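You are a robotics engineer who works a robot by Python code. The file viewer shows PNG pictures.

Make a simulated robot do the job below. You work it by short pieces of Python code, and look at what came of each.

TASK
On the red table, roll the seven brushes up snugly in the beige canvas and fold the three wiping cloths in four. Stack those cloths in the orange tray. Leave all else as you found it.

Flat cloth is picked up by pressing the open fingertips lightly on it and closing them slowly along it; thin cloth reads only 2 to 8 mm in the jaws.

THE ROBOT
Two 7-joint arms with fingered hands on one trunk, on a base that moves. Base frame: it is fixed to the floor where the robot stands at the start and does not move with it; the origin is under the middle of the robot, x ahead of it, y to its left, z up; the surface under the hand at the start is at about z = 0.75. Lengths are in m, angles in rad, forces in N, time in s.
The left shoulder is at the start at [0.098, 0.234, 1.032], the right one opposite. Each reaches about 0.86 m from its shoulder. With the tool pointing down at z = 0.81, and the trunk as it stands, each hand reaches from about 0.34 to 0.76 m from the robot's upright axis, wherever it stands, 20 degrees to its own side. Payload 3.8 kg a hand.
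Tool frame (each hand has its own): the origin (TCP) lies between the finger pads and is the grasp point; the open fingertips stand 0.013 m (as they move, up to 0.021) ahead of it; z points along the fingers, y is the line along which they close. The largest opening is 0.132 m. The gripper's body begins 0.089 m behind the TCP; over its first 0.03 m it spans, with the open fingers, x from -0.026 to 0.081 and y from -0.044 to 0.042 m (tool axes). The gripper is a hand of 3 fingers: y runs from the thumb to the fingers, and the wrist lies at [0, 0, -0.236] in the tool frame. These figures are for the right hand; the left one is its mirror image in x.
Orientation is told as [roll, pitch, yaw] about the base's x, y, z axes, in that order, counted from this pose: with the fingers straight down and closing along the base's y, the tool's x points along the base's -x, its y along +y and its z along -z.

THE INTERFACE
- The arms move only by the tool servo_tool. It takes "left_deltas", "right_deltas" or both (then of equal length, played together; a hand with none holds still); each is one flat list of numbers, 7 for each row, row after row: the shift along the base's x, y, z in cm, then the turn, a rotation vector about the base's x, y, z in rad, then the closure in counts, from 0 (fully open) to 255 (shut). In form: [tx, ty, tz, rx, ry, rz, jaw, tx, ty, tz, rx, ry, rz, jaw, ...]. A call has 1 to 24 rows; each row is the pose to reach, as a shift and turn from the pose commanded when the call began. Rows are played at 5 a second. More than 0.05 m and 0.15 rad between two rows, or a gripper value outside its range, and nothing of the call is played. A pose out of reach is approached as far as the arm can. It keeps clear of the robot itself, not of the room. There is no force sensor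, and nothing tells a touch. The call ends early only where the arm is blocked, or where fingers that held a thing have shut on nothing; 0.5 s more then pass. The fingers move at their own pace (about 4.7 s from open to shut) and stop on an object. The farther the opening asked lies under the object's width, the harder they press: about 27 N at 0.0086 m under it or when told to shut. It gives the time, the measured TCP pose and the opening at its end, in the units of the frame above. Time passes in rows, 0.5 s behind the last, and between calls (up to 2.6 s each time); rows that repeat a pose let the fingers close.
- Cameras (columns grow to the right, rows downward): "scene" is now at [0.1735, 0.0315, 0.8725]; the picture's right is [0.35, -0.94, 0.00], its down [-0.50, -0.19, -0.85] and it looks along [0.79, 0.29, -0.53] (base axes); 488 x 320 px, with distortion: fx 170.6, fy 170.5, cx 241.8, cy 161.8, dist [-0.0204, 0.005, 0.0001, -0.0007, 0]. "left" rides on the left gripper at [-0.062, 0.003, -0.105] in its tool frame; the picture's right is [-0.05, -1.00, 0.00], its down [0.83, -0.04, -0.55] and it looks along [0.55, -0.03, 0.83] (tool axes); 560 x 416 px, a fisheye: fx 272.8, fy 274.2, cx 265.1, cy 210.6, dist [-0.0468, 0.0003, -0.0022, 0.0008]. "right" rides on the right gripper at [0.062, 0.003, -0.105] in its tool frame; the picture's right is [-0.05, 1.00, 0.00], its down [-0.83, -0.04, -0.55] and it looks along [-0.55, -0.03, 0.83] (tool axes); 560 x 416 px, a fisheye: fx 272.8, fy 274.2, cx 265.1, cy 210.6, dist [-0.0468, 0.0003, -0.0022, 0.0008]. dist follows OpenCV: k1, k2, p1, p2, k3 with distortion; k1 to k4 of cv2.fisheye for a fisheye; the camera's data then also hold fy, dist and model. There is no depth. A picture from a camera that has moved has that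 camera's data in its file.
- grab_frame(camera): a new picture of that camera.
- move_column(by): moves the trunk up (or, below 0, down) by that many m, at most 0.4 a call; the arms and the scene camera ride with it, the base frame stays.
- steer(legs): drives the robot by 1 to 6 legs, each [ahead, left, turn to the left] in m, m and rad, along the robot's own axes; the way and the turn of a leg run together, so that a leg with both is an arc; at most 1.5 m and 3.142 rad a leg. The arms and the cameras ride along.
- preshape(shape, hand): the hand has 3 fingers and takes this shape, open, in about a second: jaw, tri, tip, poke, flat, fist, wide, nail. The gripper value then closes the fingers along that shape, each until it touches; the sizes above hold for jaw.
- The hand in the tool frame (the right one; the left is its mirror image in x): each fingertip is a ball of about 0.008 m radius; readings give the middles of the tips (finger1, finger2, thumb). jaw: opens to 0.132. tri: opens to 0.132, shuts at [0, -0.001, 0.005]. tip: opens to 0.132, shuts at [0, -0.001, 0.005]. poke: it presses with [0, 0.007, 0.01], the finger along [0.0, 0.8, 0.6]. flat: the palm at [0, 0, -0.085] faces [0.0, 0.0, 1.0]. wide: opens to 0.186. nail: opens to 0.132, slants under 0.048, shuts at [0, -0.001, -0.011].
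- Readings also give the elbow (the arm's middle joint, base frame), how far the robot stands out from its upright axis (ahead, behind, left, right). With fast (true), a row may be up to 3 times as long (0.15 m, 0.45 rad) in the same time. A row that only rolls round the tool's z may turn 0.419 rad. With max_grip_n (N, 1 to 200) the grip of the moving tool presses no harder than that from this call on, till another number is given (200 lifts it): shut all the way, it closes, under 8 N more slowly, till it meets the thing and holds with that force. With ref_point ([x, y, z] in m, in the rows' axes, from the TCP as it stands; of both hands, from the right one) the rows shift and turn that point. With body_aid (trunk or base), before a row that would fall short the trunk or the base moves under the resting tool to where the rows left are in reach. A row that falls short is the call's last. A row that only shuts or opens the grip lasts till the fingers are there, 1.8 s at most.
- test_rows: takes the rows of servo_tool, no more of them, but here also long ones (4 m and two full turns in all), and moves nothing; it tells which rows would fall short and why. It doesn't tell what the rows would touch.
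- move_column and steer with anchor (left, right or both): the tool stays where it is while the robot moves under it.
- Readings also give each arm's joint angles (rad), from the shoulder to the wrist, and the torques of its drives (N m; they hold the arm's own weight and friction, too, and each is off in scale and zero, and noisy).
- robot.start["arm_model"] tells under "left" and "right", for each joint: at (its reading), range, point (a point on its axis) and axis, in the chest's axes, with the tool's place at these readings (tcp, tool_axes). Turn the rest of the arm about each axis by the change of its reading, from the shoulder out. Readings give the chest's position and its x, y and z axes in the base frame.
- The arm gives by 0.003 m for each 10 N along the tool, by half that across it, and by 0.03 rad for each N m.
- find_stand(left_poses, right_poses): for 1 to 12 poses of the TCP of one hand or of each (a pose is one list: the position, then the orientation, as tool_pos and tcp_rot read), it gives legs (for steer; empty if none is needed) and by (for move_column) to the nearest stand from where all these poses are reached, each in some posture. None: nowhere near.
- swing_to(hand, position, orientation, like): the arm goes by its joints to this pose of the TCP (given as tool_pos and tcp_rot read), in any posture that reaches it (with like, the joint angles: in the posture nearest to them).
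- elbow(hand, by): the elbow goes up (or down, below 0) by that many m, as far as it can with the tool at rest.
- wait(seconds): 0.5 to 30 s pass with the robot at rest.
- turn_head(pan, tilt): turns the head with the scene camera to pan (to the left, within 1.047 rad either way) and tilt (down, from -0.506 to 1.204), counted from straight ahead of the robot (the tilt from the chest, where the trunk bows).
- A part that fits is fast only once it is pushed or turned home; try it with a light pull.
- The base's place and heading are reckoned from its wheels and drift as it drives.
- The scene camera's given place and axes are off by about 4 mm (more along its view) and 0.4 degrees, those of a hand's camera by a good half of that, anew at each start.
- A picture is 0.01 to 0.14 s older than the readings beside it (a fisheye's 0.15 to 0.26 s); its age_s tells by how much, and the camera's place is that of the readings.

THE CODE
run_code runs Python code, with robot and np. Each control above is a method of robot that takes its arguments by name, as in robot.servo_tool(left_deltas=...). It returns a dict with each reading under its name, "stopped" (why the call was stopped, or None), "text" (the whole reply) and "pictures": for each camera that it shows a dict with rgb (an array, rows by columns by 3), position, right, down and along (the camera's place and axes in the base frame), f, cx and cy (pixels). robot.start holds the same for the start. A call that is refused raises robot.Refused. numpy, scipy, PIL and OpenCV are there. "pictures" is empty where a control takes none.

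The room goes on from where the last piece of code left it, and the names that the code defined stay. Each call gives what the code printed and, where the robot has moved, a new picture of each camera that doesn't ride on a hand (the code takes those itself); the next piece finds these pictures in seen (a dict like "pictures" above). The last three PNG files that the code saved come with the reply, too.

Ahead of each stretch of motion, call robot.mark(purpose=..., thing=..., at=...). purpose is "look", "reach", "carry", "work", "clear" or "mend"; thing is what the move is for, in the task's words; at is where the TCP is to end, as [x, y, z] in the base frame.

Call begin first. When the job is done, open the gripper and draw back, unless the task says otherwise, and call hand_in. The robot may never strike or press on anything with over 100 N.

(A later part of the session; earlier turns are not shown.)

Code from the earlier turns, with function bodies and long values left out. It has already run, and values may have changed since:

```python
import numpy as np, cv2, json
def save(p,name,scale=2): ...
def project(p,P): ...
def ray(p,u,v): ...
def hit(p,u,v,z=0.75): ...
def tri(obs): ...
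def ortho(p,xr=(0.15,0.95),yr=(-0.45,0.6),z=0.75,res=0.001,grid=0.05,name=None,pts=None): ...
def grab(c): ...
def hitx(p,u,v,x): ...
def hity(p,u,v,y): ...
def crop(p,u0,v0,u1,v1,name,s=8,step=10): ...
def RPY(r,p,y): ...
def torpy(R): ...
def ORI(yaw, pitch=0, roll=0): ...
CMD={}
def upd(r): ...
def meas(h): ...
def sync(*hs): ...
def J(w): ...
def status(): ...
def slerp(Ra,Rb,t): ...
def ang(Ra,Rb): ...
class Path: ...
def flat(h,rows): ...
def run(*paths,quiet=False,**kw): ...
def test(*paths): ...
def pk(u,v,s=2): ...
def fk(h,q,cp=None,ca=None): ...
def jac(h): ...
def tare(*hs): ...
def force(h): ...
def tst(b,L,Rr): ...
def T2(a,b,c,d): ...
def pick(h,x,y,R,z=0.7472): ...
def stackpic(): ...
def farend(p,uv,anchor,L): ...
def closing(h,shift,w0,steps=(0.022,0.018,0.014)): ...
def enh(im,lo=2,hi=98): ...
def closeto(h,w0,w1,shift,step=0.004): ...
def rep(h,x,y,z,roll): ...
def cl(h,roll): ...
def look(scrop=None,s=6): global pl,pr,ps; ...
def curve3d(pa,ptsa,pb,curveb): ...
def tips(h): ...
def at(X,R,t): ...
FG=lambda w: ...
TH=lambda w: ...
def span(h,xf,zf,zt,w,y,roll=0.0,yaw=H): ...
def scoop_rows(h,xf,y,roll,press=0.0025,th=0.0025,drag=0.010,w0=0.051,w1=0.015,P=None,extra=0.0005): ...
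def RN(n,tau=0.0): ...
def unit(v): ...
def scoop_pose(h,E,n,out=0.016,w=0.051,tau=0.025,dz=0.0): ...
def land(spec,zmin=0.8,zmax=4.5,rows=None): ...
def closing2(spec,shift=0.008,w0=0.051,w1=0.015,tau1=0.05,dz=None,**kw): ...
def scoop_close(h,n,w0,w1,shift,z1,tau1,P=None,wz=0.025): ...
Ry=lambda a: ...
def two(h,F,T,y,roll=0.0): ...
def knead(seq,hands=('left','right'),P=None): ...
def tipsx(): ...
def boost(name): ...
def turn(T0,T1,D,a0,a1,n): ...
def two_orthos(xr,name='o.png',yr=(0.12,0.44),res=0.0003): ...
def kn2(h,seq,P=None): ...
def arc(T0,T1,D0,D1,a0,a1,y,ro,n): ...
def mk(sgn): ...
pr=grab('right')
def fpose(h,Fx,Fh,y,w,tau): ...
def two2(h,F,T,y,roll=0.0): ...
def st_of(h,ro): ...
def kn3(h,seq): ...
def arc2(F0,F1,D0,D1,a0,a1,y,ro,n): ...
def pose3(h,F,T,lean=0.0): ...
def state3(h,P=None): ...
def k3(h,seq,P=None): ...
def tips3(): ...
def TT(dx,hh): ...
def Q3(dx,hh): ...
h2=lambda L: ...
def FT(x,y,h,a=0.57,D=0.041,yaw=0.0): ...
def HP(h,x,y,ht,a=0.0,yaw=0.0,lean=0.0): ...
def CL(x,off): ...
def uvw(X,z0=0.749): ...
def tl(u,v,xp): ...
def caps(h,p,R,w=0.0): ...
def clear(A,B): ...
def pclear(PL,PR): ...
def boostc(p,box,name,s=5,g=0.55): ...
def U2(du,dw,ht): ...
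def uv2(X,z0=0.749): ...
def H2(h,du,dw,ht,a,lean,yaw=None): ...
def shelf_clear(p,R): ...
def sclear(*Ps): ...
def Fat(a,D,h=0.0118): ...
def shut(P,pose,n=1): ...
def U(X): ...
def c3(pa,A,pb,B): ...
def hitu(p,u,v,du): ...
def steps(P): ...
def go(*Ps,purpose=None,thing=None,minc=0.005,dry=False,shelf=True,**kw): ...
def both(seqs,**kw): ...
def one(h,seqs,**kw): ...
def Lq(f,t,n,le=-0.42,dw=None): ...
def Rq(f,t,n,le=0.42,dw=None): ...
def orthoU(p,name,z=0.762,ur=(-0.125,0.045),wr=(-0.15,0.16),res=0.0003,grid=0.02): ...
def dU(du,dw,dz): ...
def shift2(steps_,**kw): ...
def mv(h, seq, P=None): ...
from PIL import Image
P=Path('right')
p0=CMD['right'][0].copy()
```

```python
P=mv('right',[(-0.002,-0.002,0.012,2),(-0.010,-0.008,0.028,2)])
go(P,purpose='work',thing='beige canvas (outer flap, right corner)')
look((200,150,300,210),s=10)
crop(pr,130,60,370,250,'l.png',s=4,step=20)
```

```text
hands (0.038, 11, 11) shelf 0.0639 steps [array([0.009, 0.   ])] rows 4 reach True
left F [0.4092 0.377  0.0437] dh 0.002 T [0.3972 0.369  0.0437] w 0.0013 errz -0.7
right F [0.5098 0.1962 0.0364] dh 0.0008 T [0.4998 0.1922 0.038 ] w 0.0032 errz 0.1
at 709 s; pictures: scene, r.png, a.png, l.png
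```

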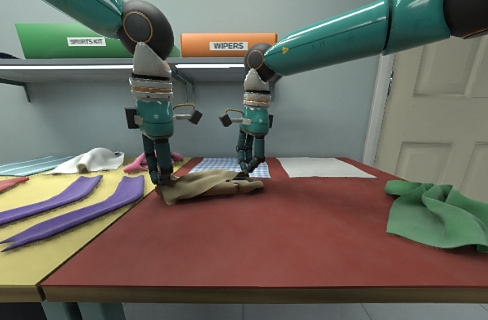

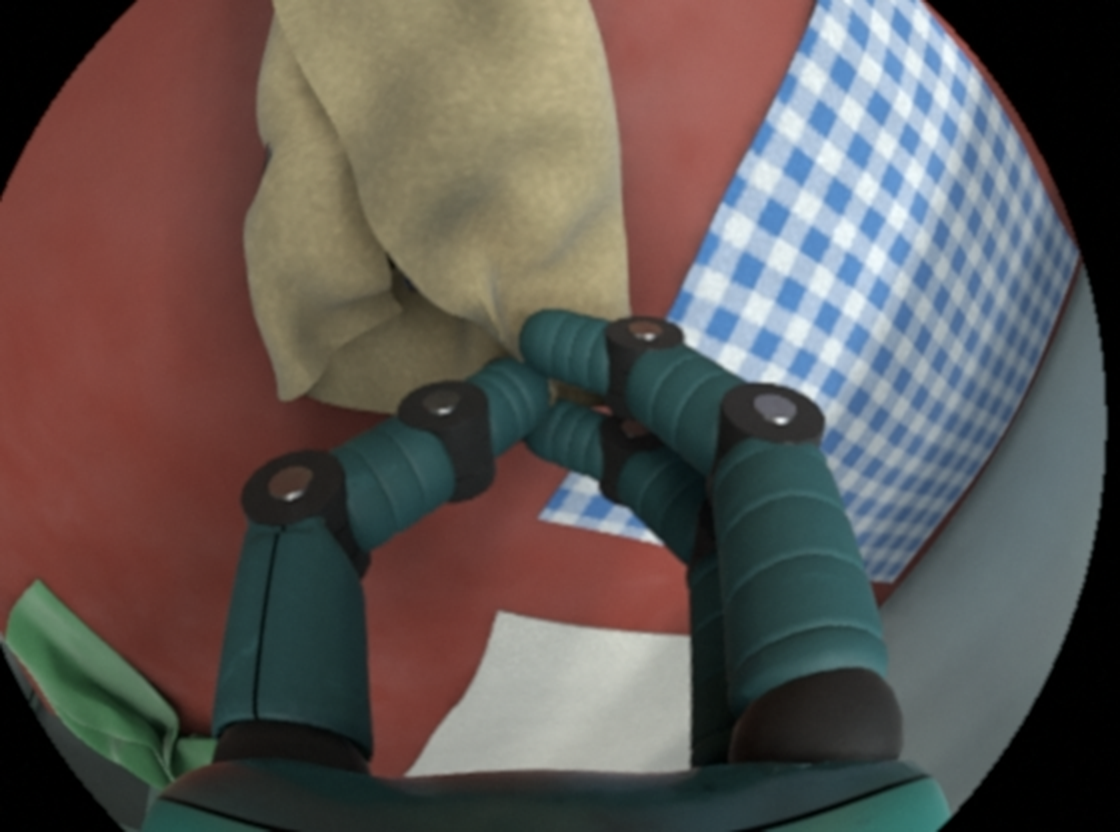

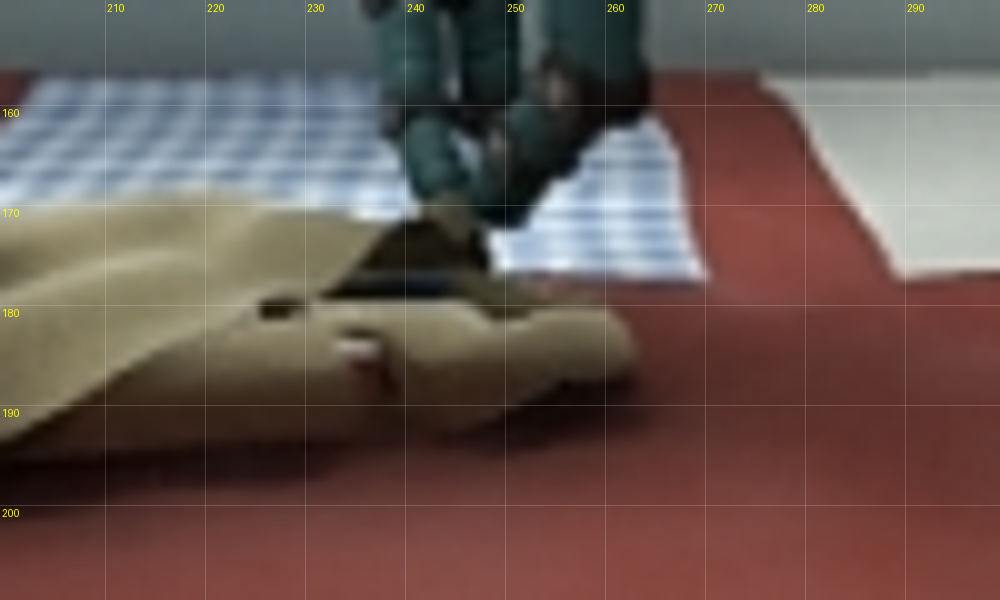

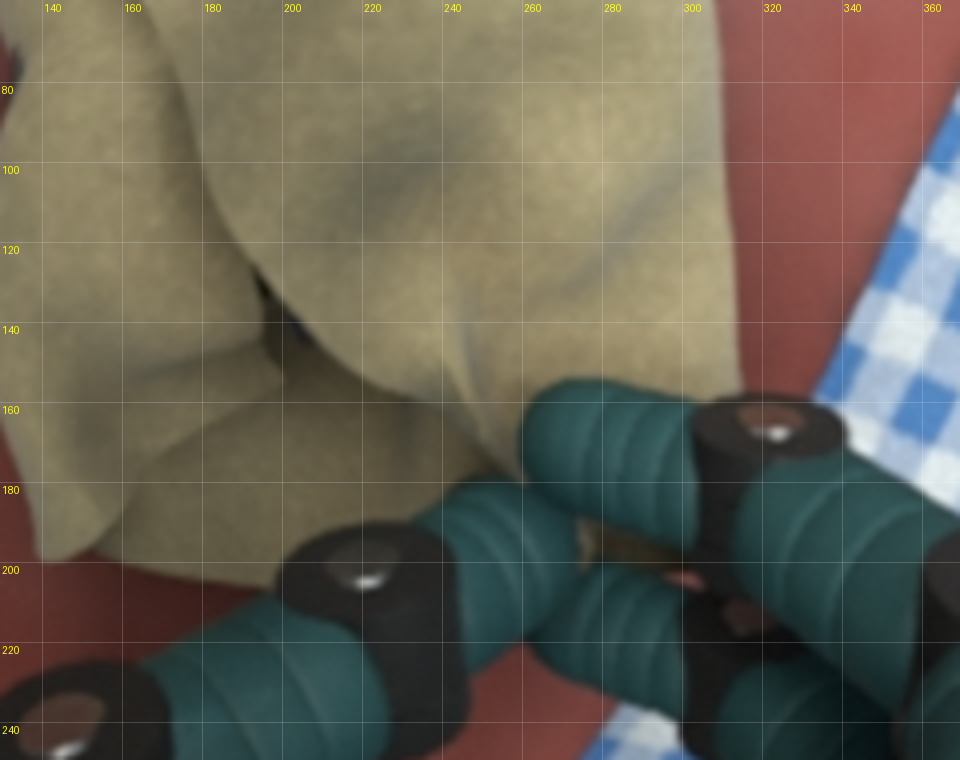

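```python
from scipy.spatial.transform import Rotation as Rot
P=Path('right'); p0=CMD['right'][0].copy(); Rr=CMD['right'][1].copy()
def RZ(a,R): 
    return Rot.from_rotvec([0,0,a]).as_matrix()@R if isinstance(R,np.ndarray) else Rot.from_rotvec([0,0,a])*R
P.to(p0+dU(-0.022,-0.013,0.013),RZ(-0.15,Rr),n=3)
P.to(p0+dU(-0.055,-0.022,0.008),RZ(-0.30,Rr),n=3)
go(P,purpose='work',thing='beige canvas (outer flap over the brushes)')
look((140,140,300,220),s=7)
```

```text
hands (0.0394, 11, 11) shelf 0.0719 steps [array([0.012, 0.05 ])] rows 6 reach True
left F [0.4092 0.3768 0.0437] dh 0.002 T [0.3972 0.3689 0.0437] w 0.0013 errz -0.7
right F [0.4593 0.1617 0.0449] dh 0.0002 T [0.4492 0.1607 0.0462] w 0.0032 errz 0.3
at 711 s; pictures: scene, r.png, l.png, a.png
```

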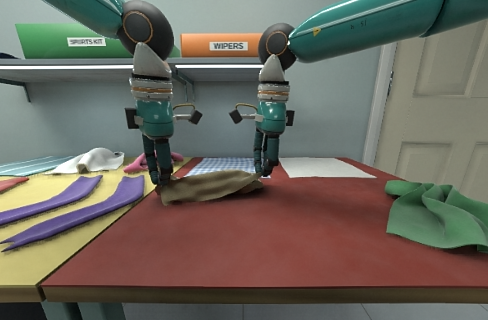

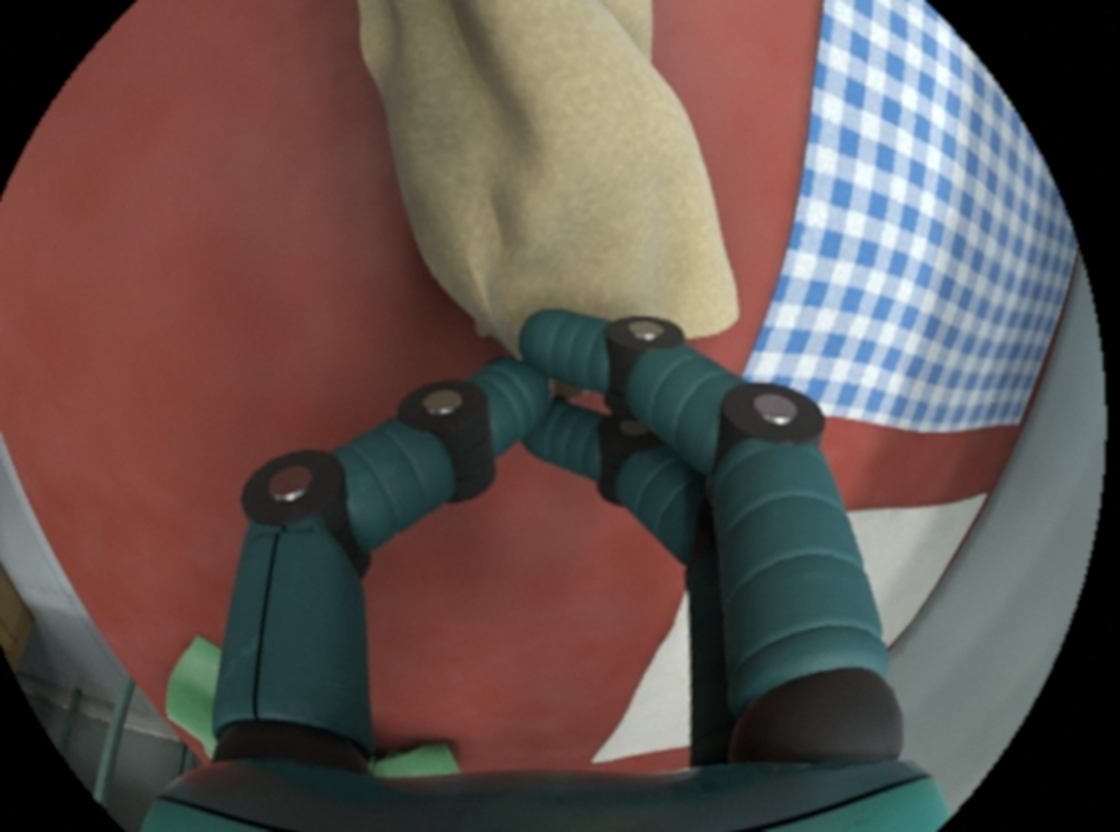

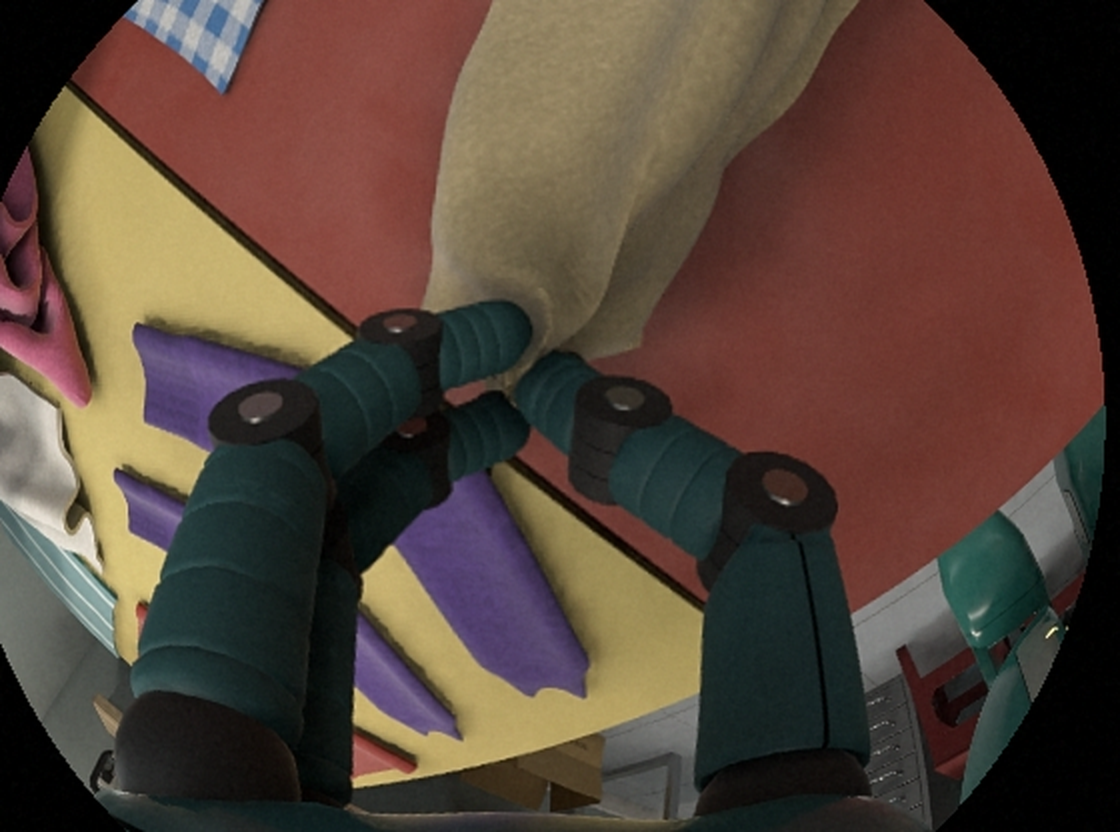

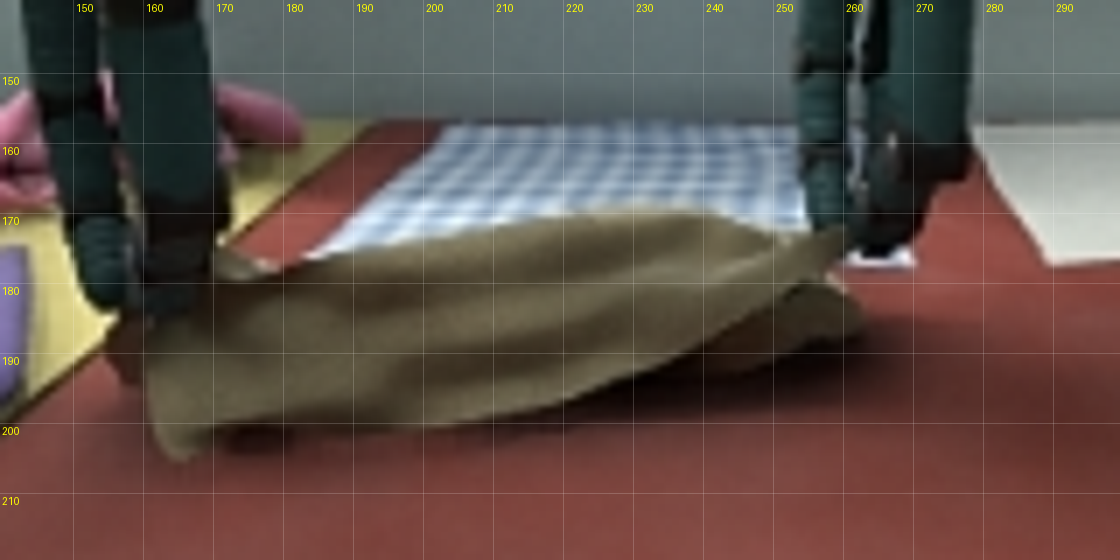

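```python
P=mv('right',[(-0.020,-0.005,-0.007,2),(-0.036,-0.007,-0.022,2)])
go(P,purpose='work',thing='beige canvas (pull the outer flap snug)')
look((140,140,300,220),s=7)
orthoU(pr,'l.png',z=0.765,ur=(-0.09,0.09),wr=(-0.13,0.05),res=0.00022)
```

```text
hands (0.0525, 11, 11) shelf 0.128 steps [array([0.011, 0.   ])] rows 4 reach True
left F [0.4092 0.3768 0.0437] dh 0.002 T [0.3972 0.3689 0.0438] w 0.0013 errz -0.7
right F [0.4256 0.1493 0.0229] dh -0.0003 T [0.4157 0.1478 0.0244] w 0.0032 errz 0.5
at 712 s; pictures: scene, r.png, a.png, l.png
```

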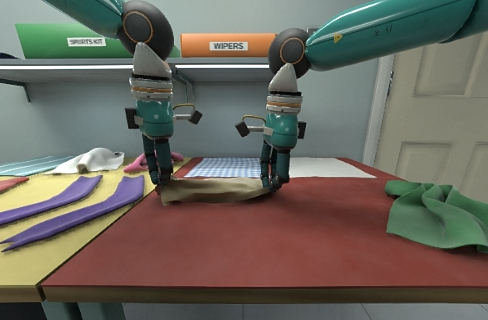

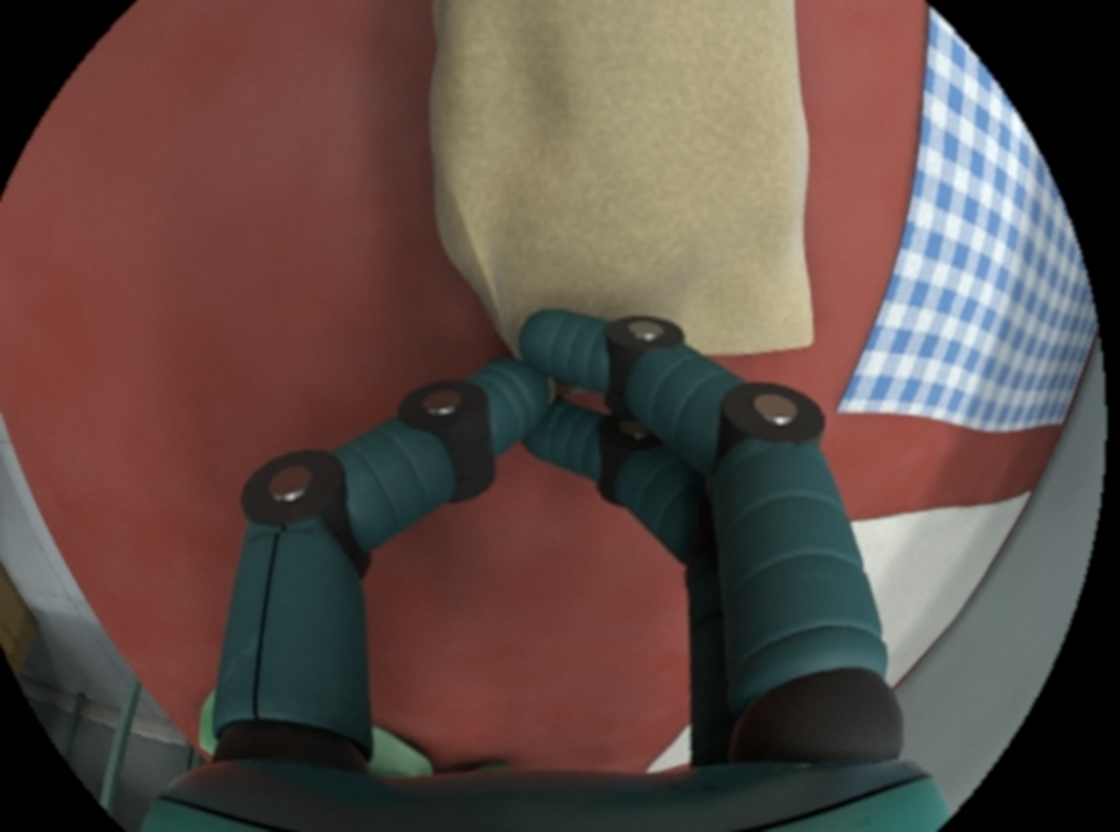

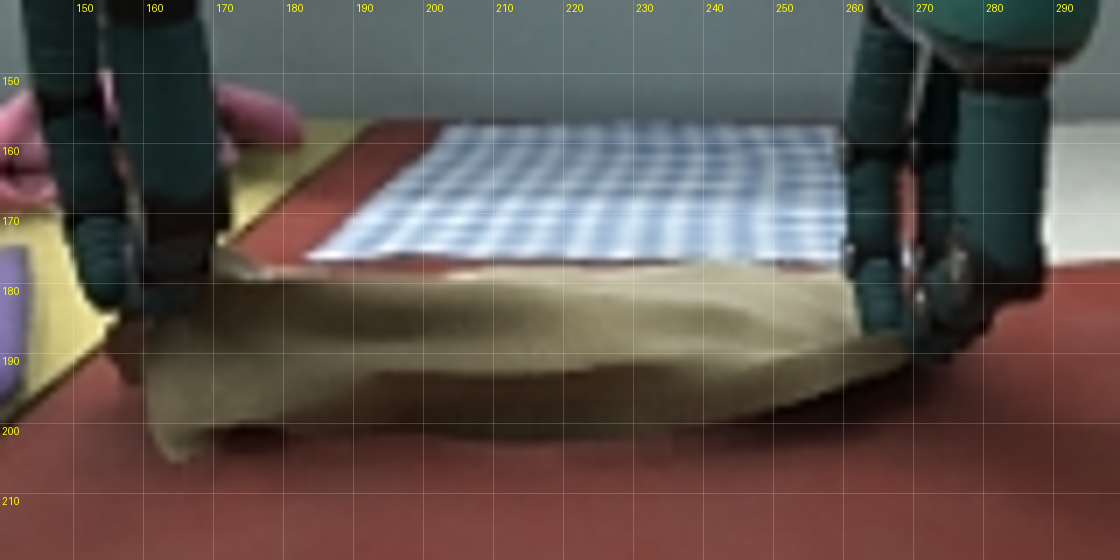

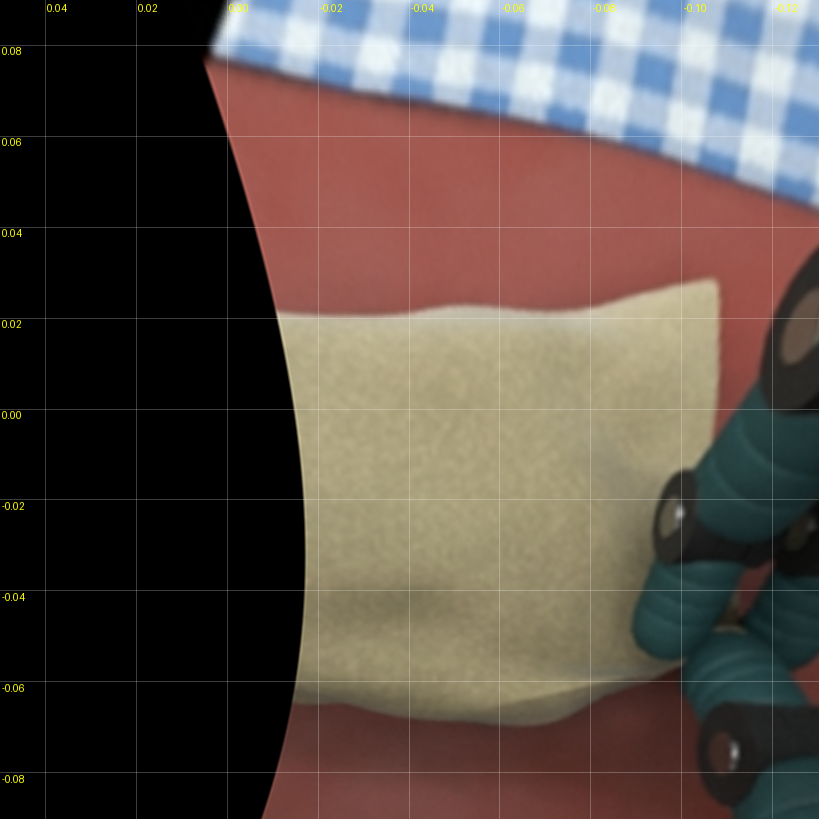

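```python
P=mv('right',[(-0.008,0.0,-0.005,1),(-0.015,0.0,-0.011,2)])
go(P,purpose='work',thing='beige canvas (pull the outer flap snug)')
look((140,140,300,220),s=7)
orthoU(pr,'l.png',z=0.765,ur=(-0.10,0.08),wr=(-0.13,0.05),res=0.00022)
print([uv2(t) for t in tips('right')])
```

```text
hands (0.0712, 11, 11) shelf 0.1639 steps [array([0.009, 0.   ])] rows 3 reach True
left F [0.4092 0.3768 0.0437] dh 0.002 T [0.3972 0.3689 0.0438] w 0.0013 errz -0.7
right F [0.4111 0.147  0.0117] dh -0.0003 T [0.4012 0.1455 0.0132] w 0.0032 errz 0.3
[array([-0.0626, -0.0894,  0.013 ]), array([-0.0652, -0.1143,  0.0133]), array([-0.0739, -0.1014,  0.0147])]
at 713 s; pictures: scene, r.png, a.png, l.png
```

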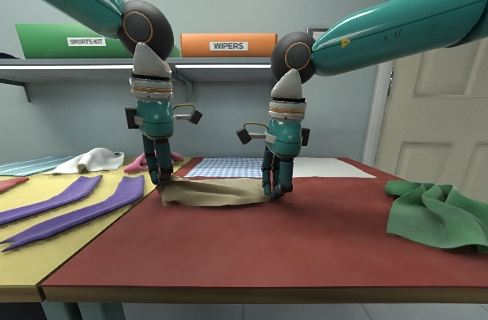

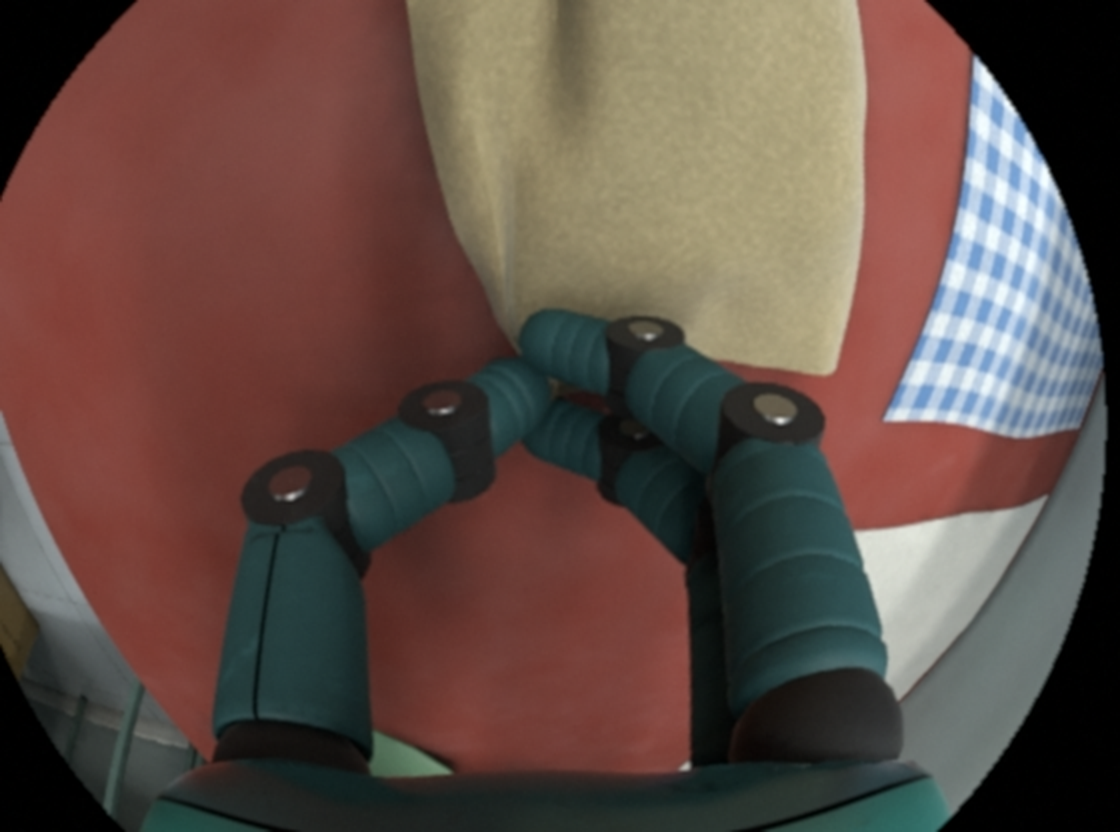

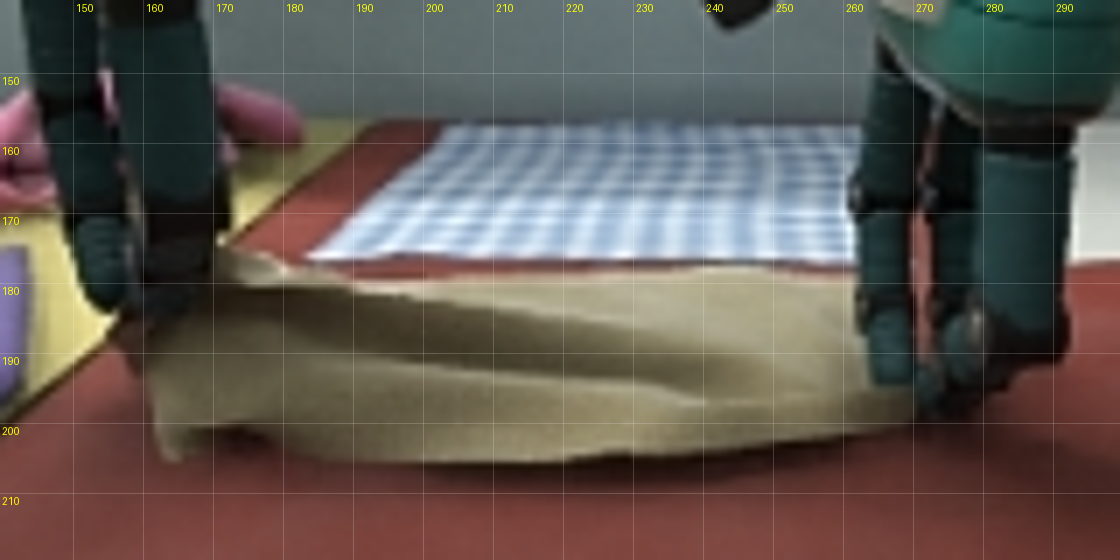

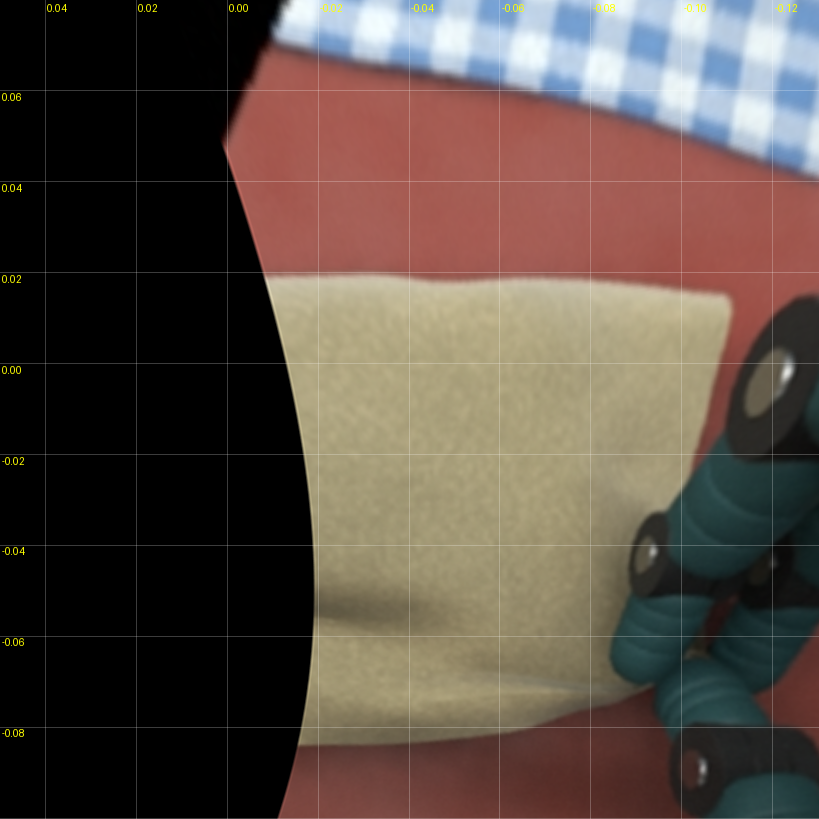

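```python
P=k3('right',[(U2(-0.061,-0.102,0.0125),U2(-0.081,-0.101,0.0135),0.0,1),
              (U2(-0.061,-0.102,0.0135),U2(-0.097,-0.101,0.015),0.0,3),
              (U2(-0.056,-0.104,0.034),U2(-0.094,-0.104,0.035),0.0,2),
              (U2(-0.012,-0.092,0.042),U2(-0.050,-0.092,0.042),0.0,3)])
go(P,purpose='reach',thing='beige canvas (right end of the roll)')
look((140,140,300,220),s=7)
orthoU(pr,'l.png',z=0.765,ur=(-0.10,0.08),wr=(-0.13,0.05),res=0.00022)
```

```text
hands (0.042, 11, 11) shelf 0.1089 steps [array([0.015, 0.117])] rows 9 reach True
left F [0.4093 0.377  0.0436] dh 0.002 T [0.3973 0.3691 0.0436] w 0.0013 errz -0.8
right F [0.4604 0.1677 0.0413] dh 0.0002 T [0.4222 0.1599 0.042 ] w 0.0196 errz 0.2
at 715 s; pictures: scene, r.png, a.png, l.png
```

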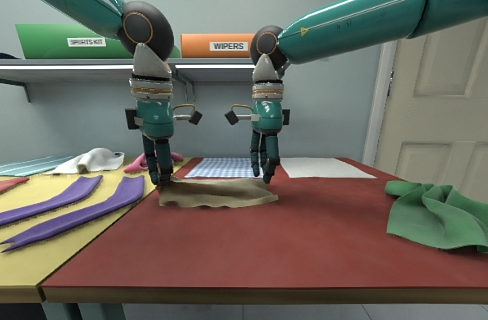

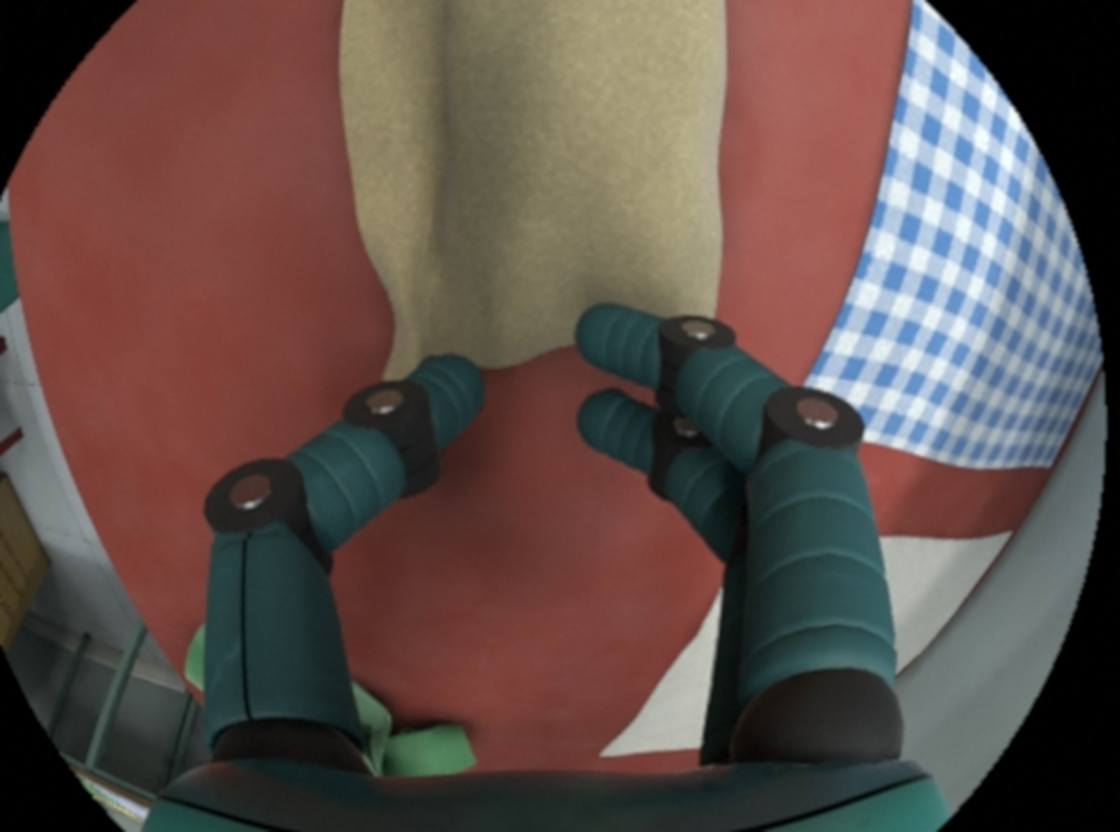

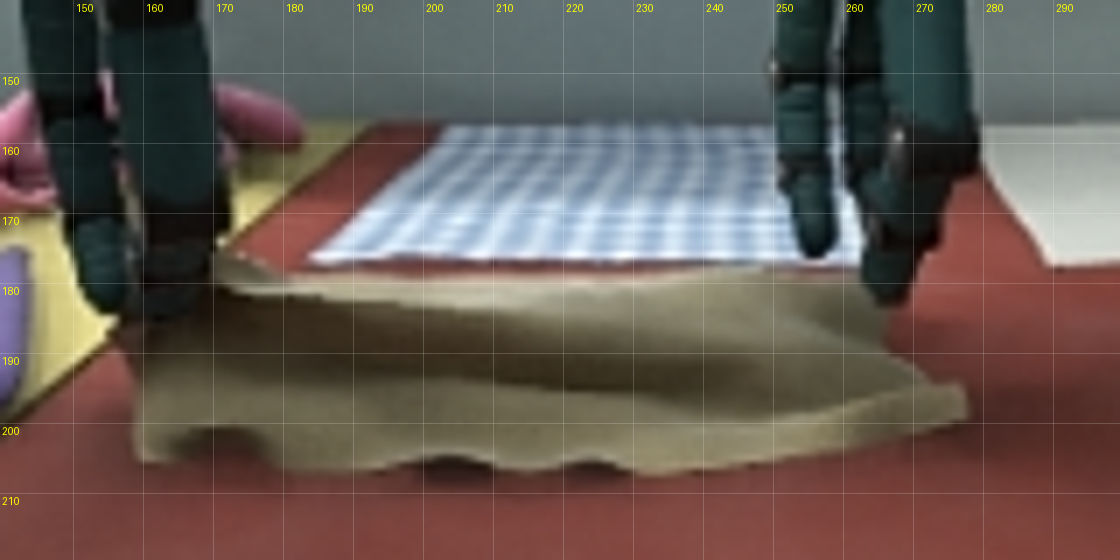

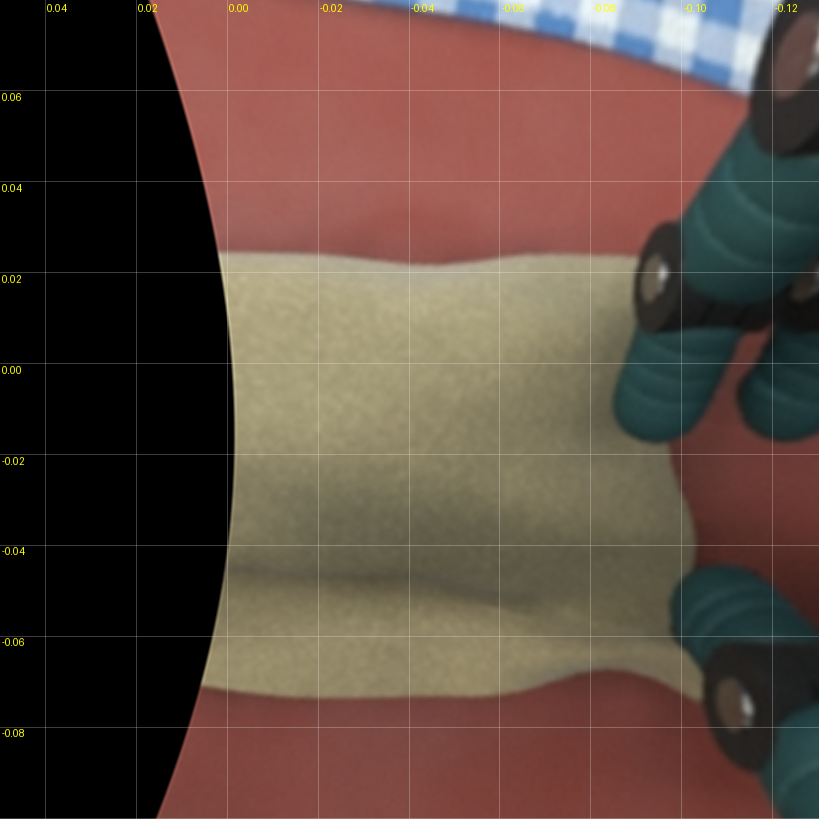

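```python
P=k3('right',[(U2(-0.008,-0.085,0.024),U2(-0.047,-0.084,0.022),0.0,2),
              (U2(-0.008,-0.085,0.0125),U2(-0.047,-0.084,0.0085),0.0,2)])
go(P,purpose='reach',thing='beige canvas (right end of the roll)')
look((200,150,300,220),s=10)
Image.open('r.png').save('l.png')
```

```text
hands (0.0364, 11, 11) shelf 0.1151 steps [array([0.01 , 0.029])] rows 4 reach True
left F [0.4091 0.377  0.0438] dh 0.002 T [0.3971 0.369  0.0438] w 0.0013 errz -0.6
right F [0.4619 0.1762 0.013 ] dh 0.0002 T [0.4237 0.1693 0.0097] w 0.0207 errz 1.4
at 717 s; pictures: scene, r.png, a.png, l.png
```

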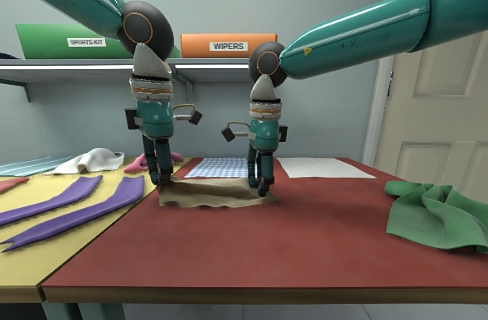

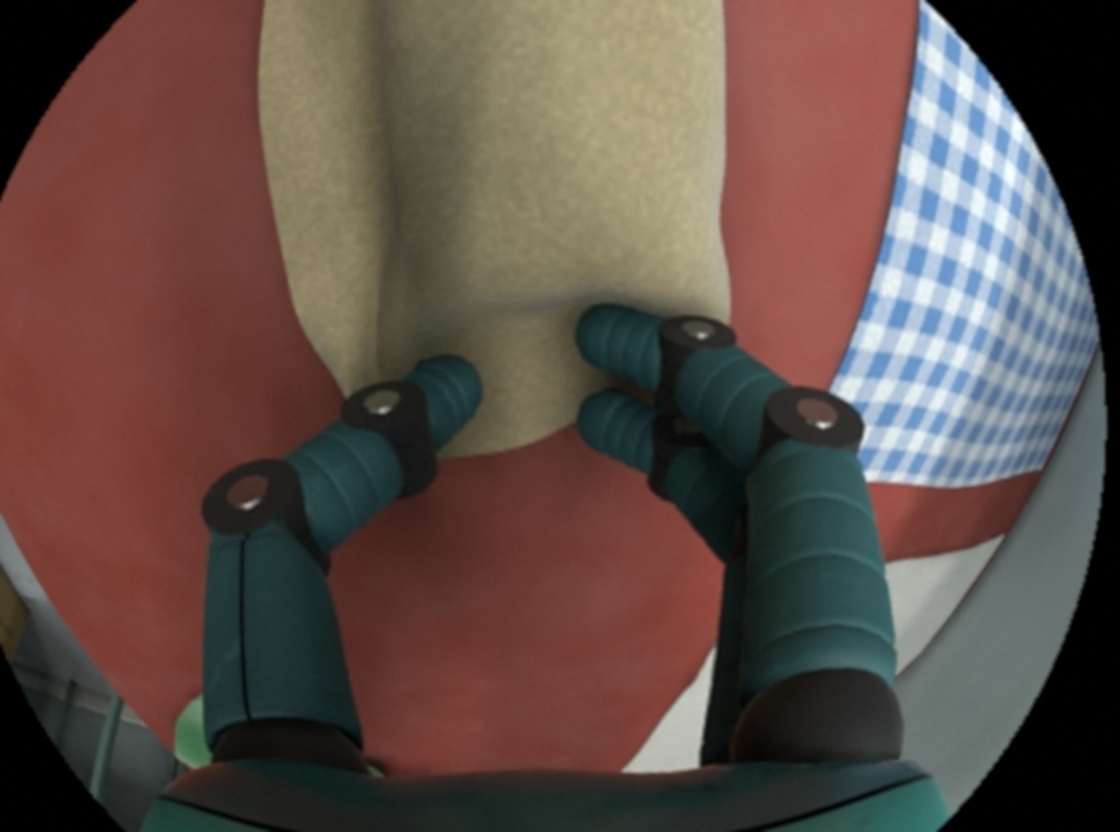

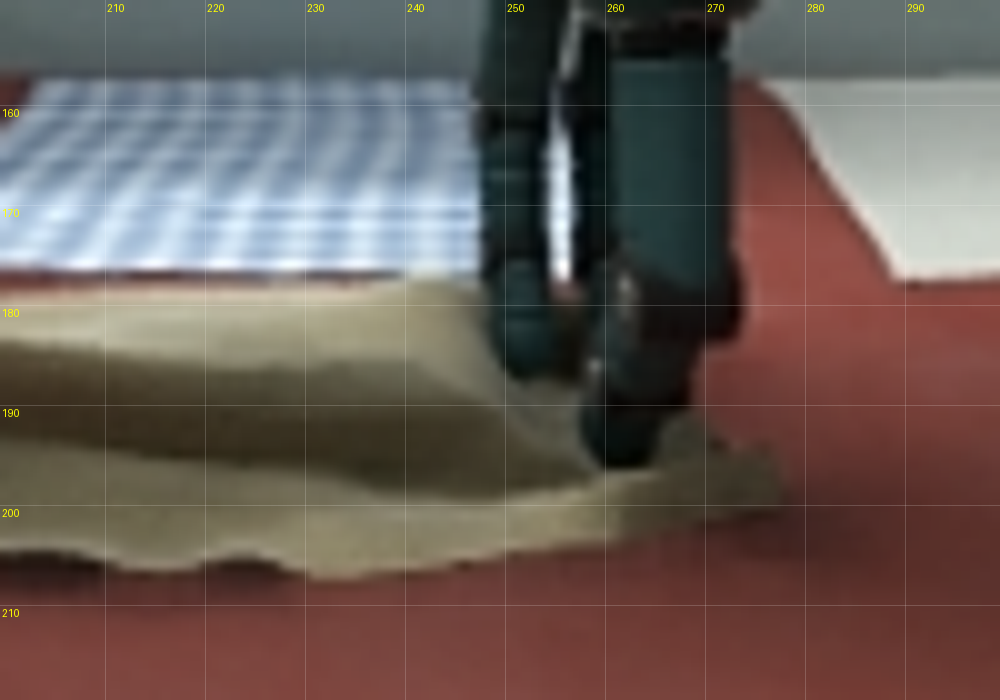

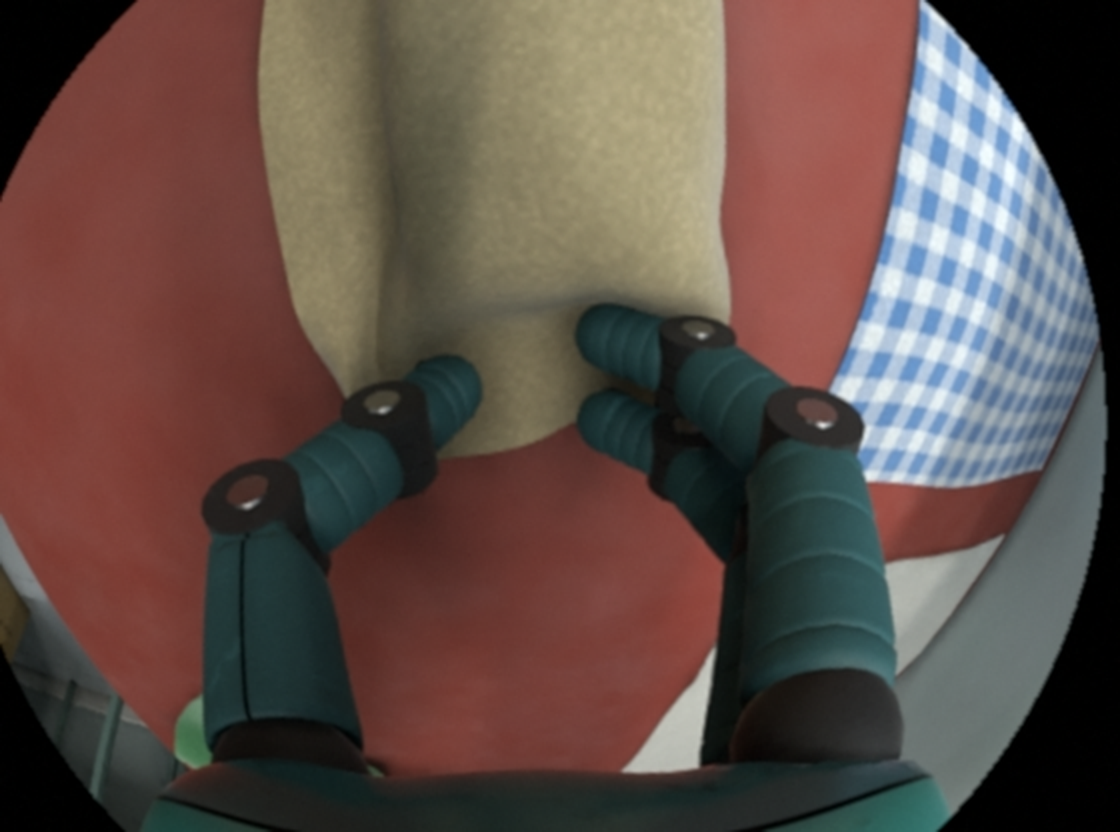

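```python
P=k3('right',[(U2(-0.008,-0.085,0.0120),U2(-0.037,-0.084,0.0082),0.0,2)])
pose=pose3('right',U2(-0.008,-0.085,0.0105),U2(-0.029,-0.084,0.0075),0.0)
P.to(pose[0],pose[1],pose[2],n=2)
P.to(pose[0],pose[1],255,n=1); P.hold(3)
go(P,purpose='reach',thing='beige canvas (right end of the roll)',max_grip_n=20)
look((200,150,300,220),s=10)
crop(pr,170,100,370,250,'l.png',s=5,step=20)
```

```text
hands (0.0414, 11, 11) shelf 0.1385 steps [array([0.002, 0.024])] rows 8 reach True
left F [0.4092 0.377  0.0437] dh 0.002 T [0.3972 0.369  0.0437] w 0.0013 errz -0.7
right F [0.4548 0.1734 0.0114] dh 0.0016 T [0.4506 0.1726 0.0132] w 0.0 errz -0.0
at 719 s; pictures: scene, r.png, a.png, l.png
```

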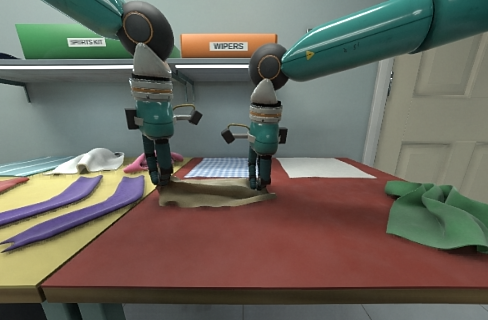

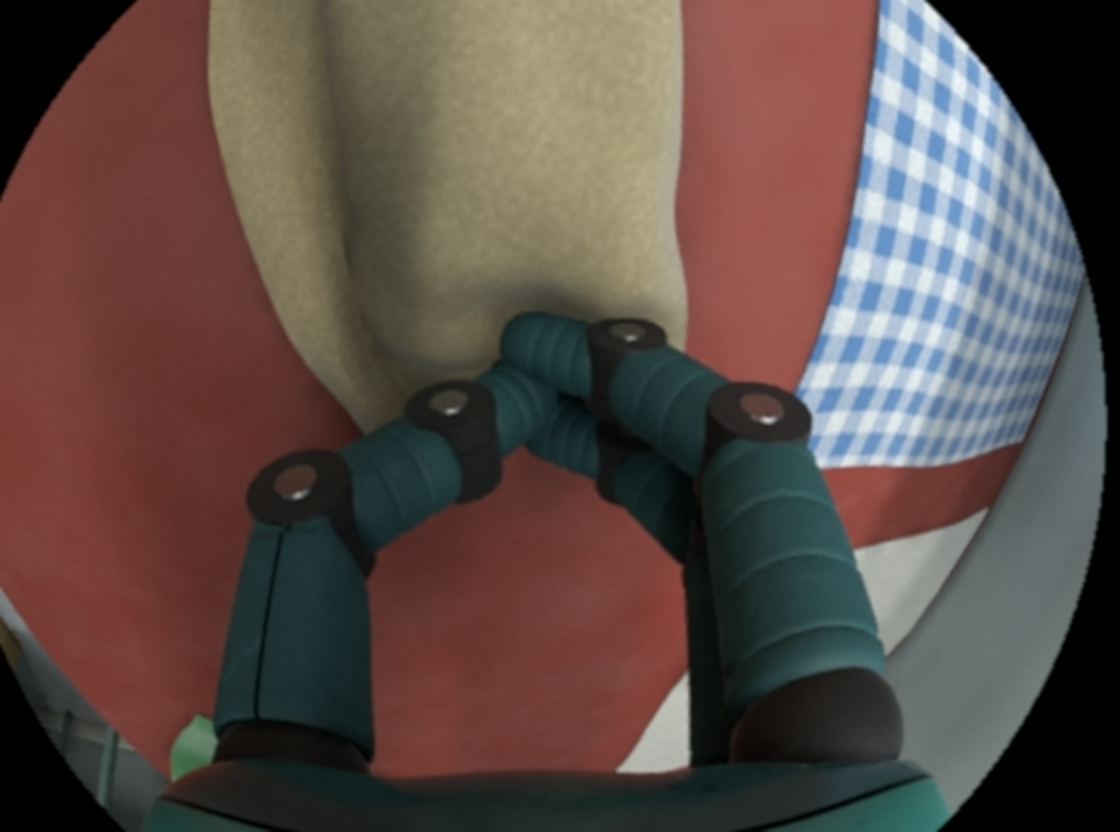

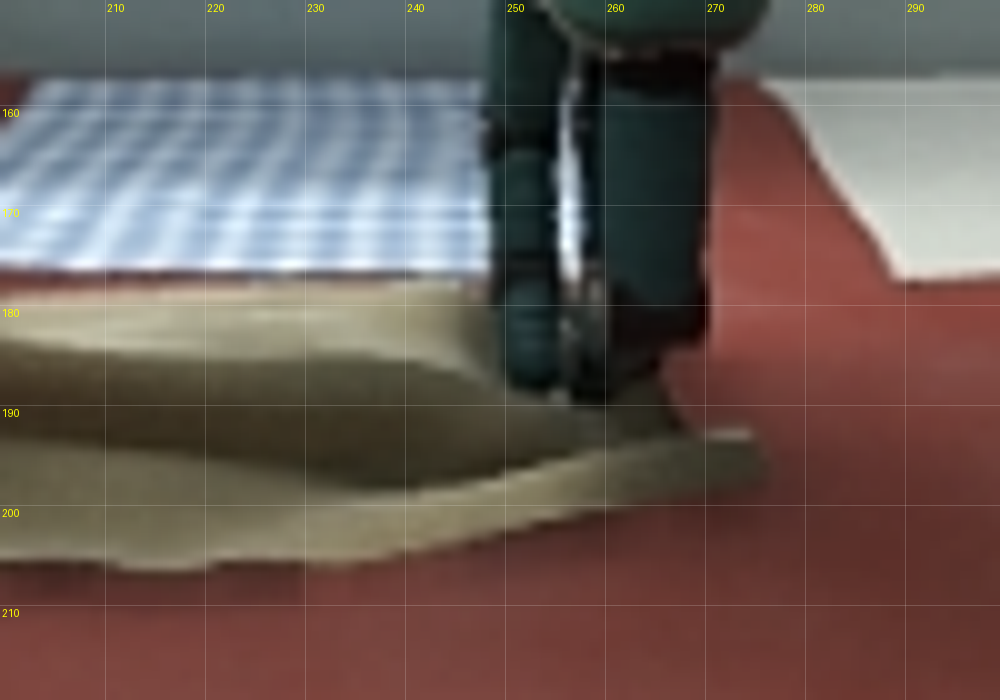

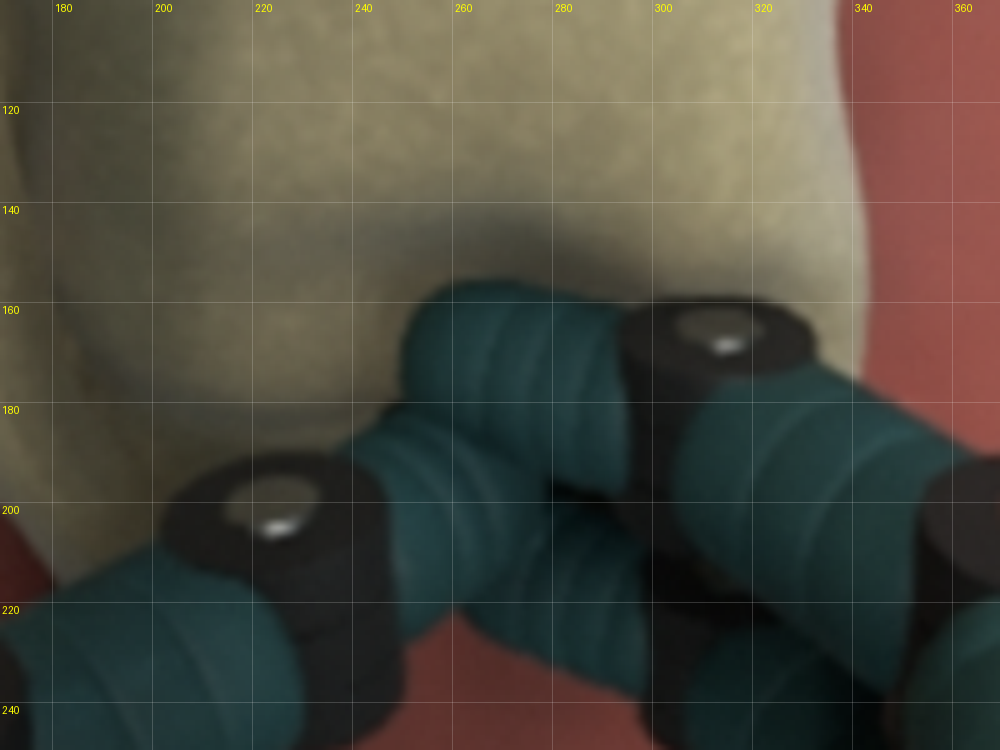

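```python
P=k3('right',[(U2(-0.008,-0.086,0.024),U2(-0.030,-0.085,0.023),0.0,2),
              (U2(0.006,-0.085,0.026),U2(-0.049,-0.084,0.025),0.0,6),
              (U2(0.006,-0.084,0.0085),U2(-0.049,-0.083,0.0072),0.0,3)])
go(P,purpose='mend',thing='beige canvas (right end of the roll)',max_grip_n=20)
look((200,150,300,220),s=10)
Image.open('r.png').save('l.png')
```

```text
hands (0.035, 11, 11) shelf 0.105 steps [array([0.007, 0.056])] rows 11 reach True
left F [0.409  0.3768 0.044 ] dh 0.002 T [0.397  0.3689 0.044 ] w 0.0013 errz -0.4
right F [0.476  0.1781 0.0097] dh 0.0016 T [0.4216 0.1688 0.0082] w 0.0373 errz 2.1
at 721 s; pictures: scene, r.png, a.png, l.png
```

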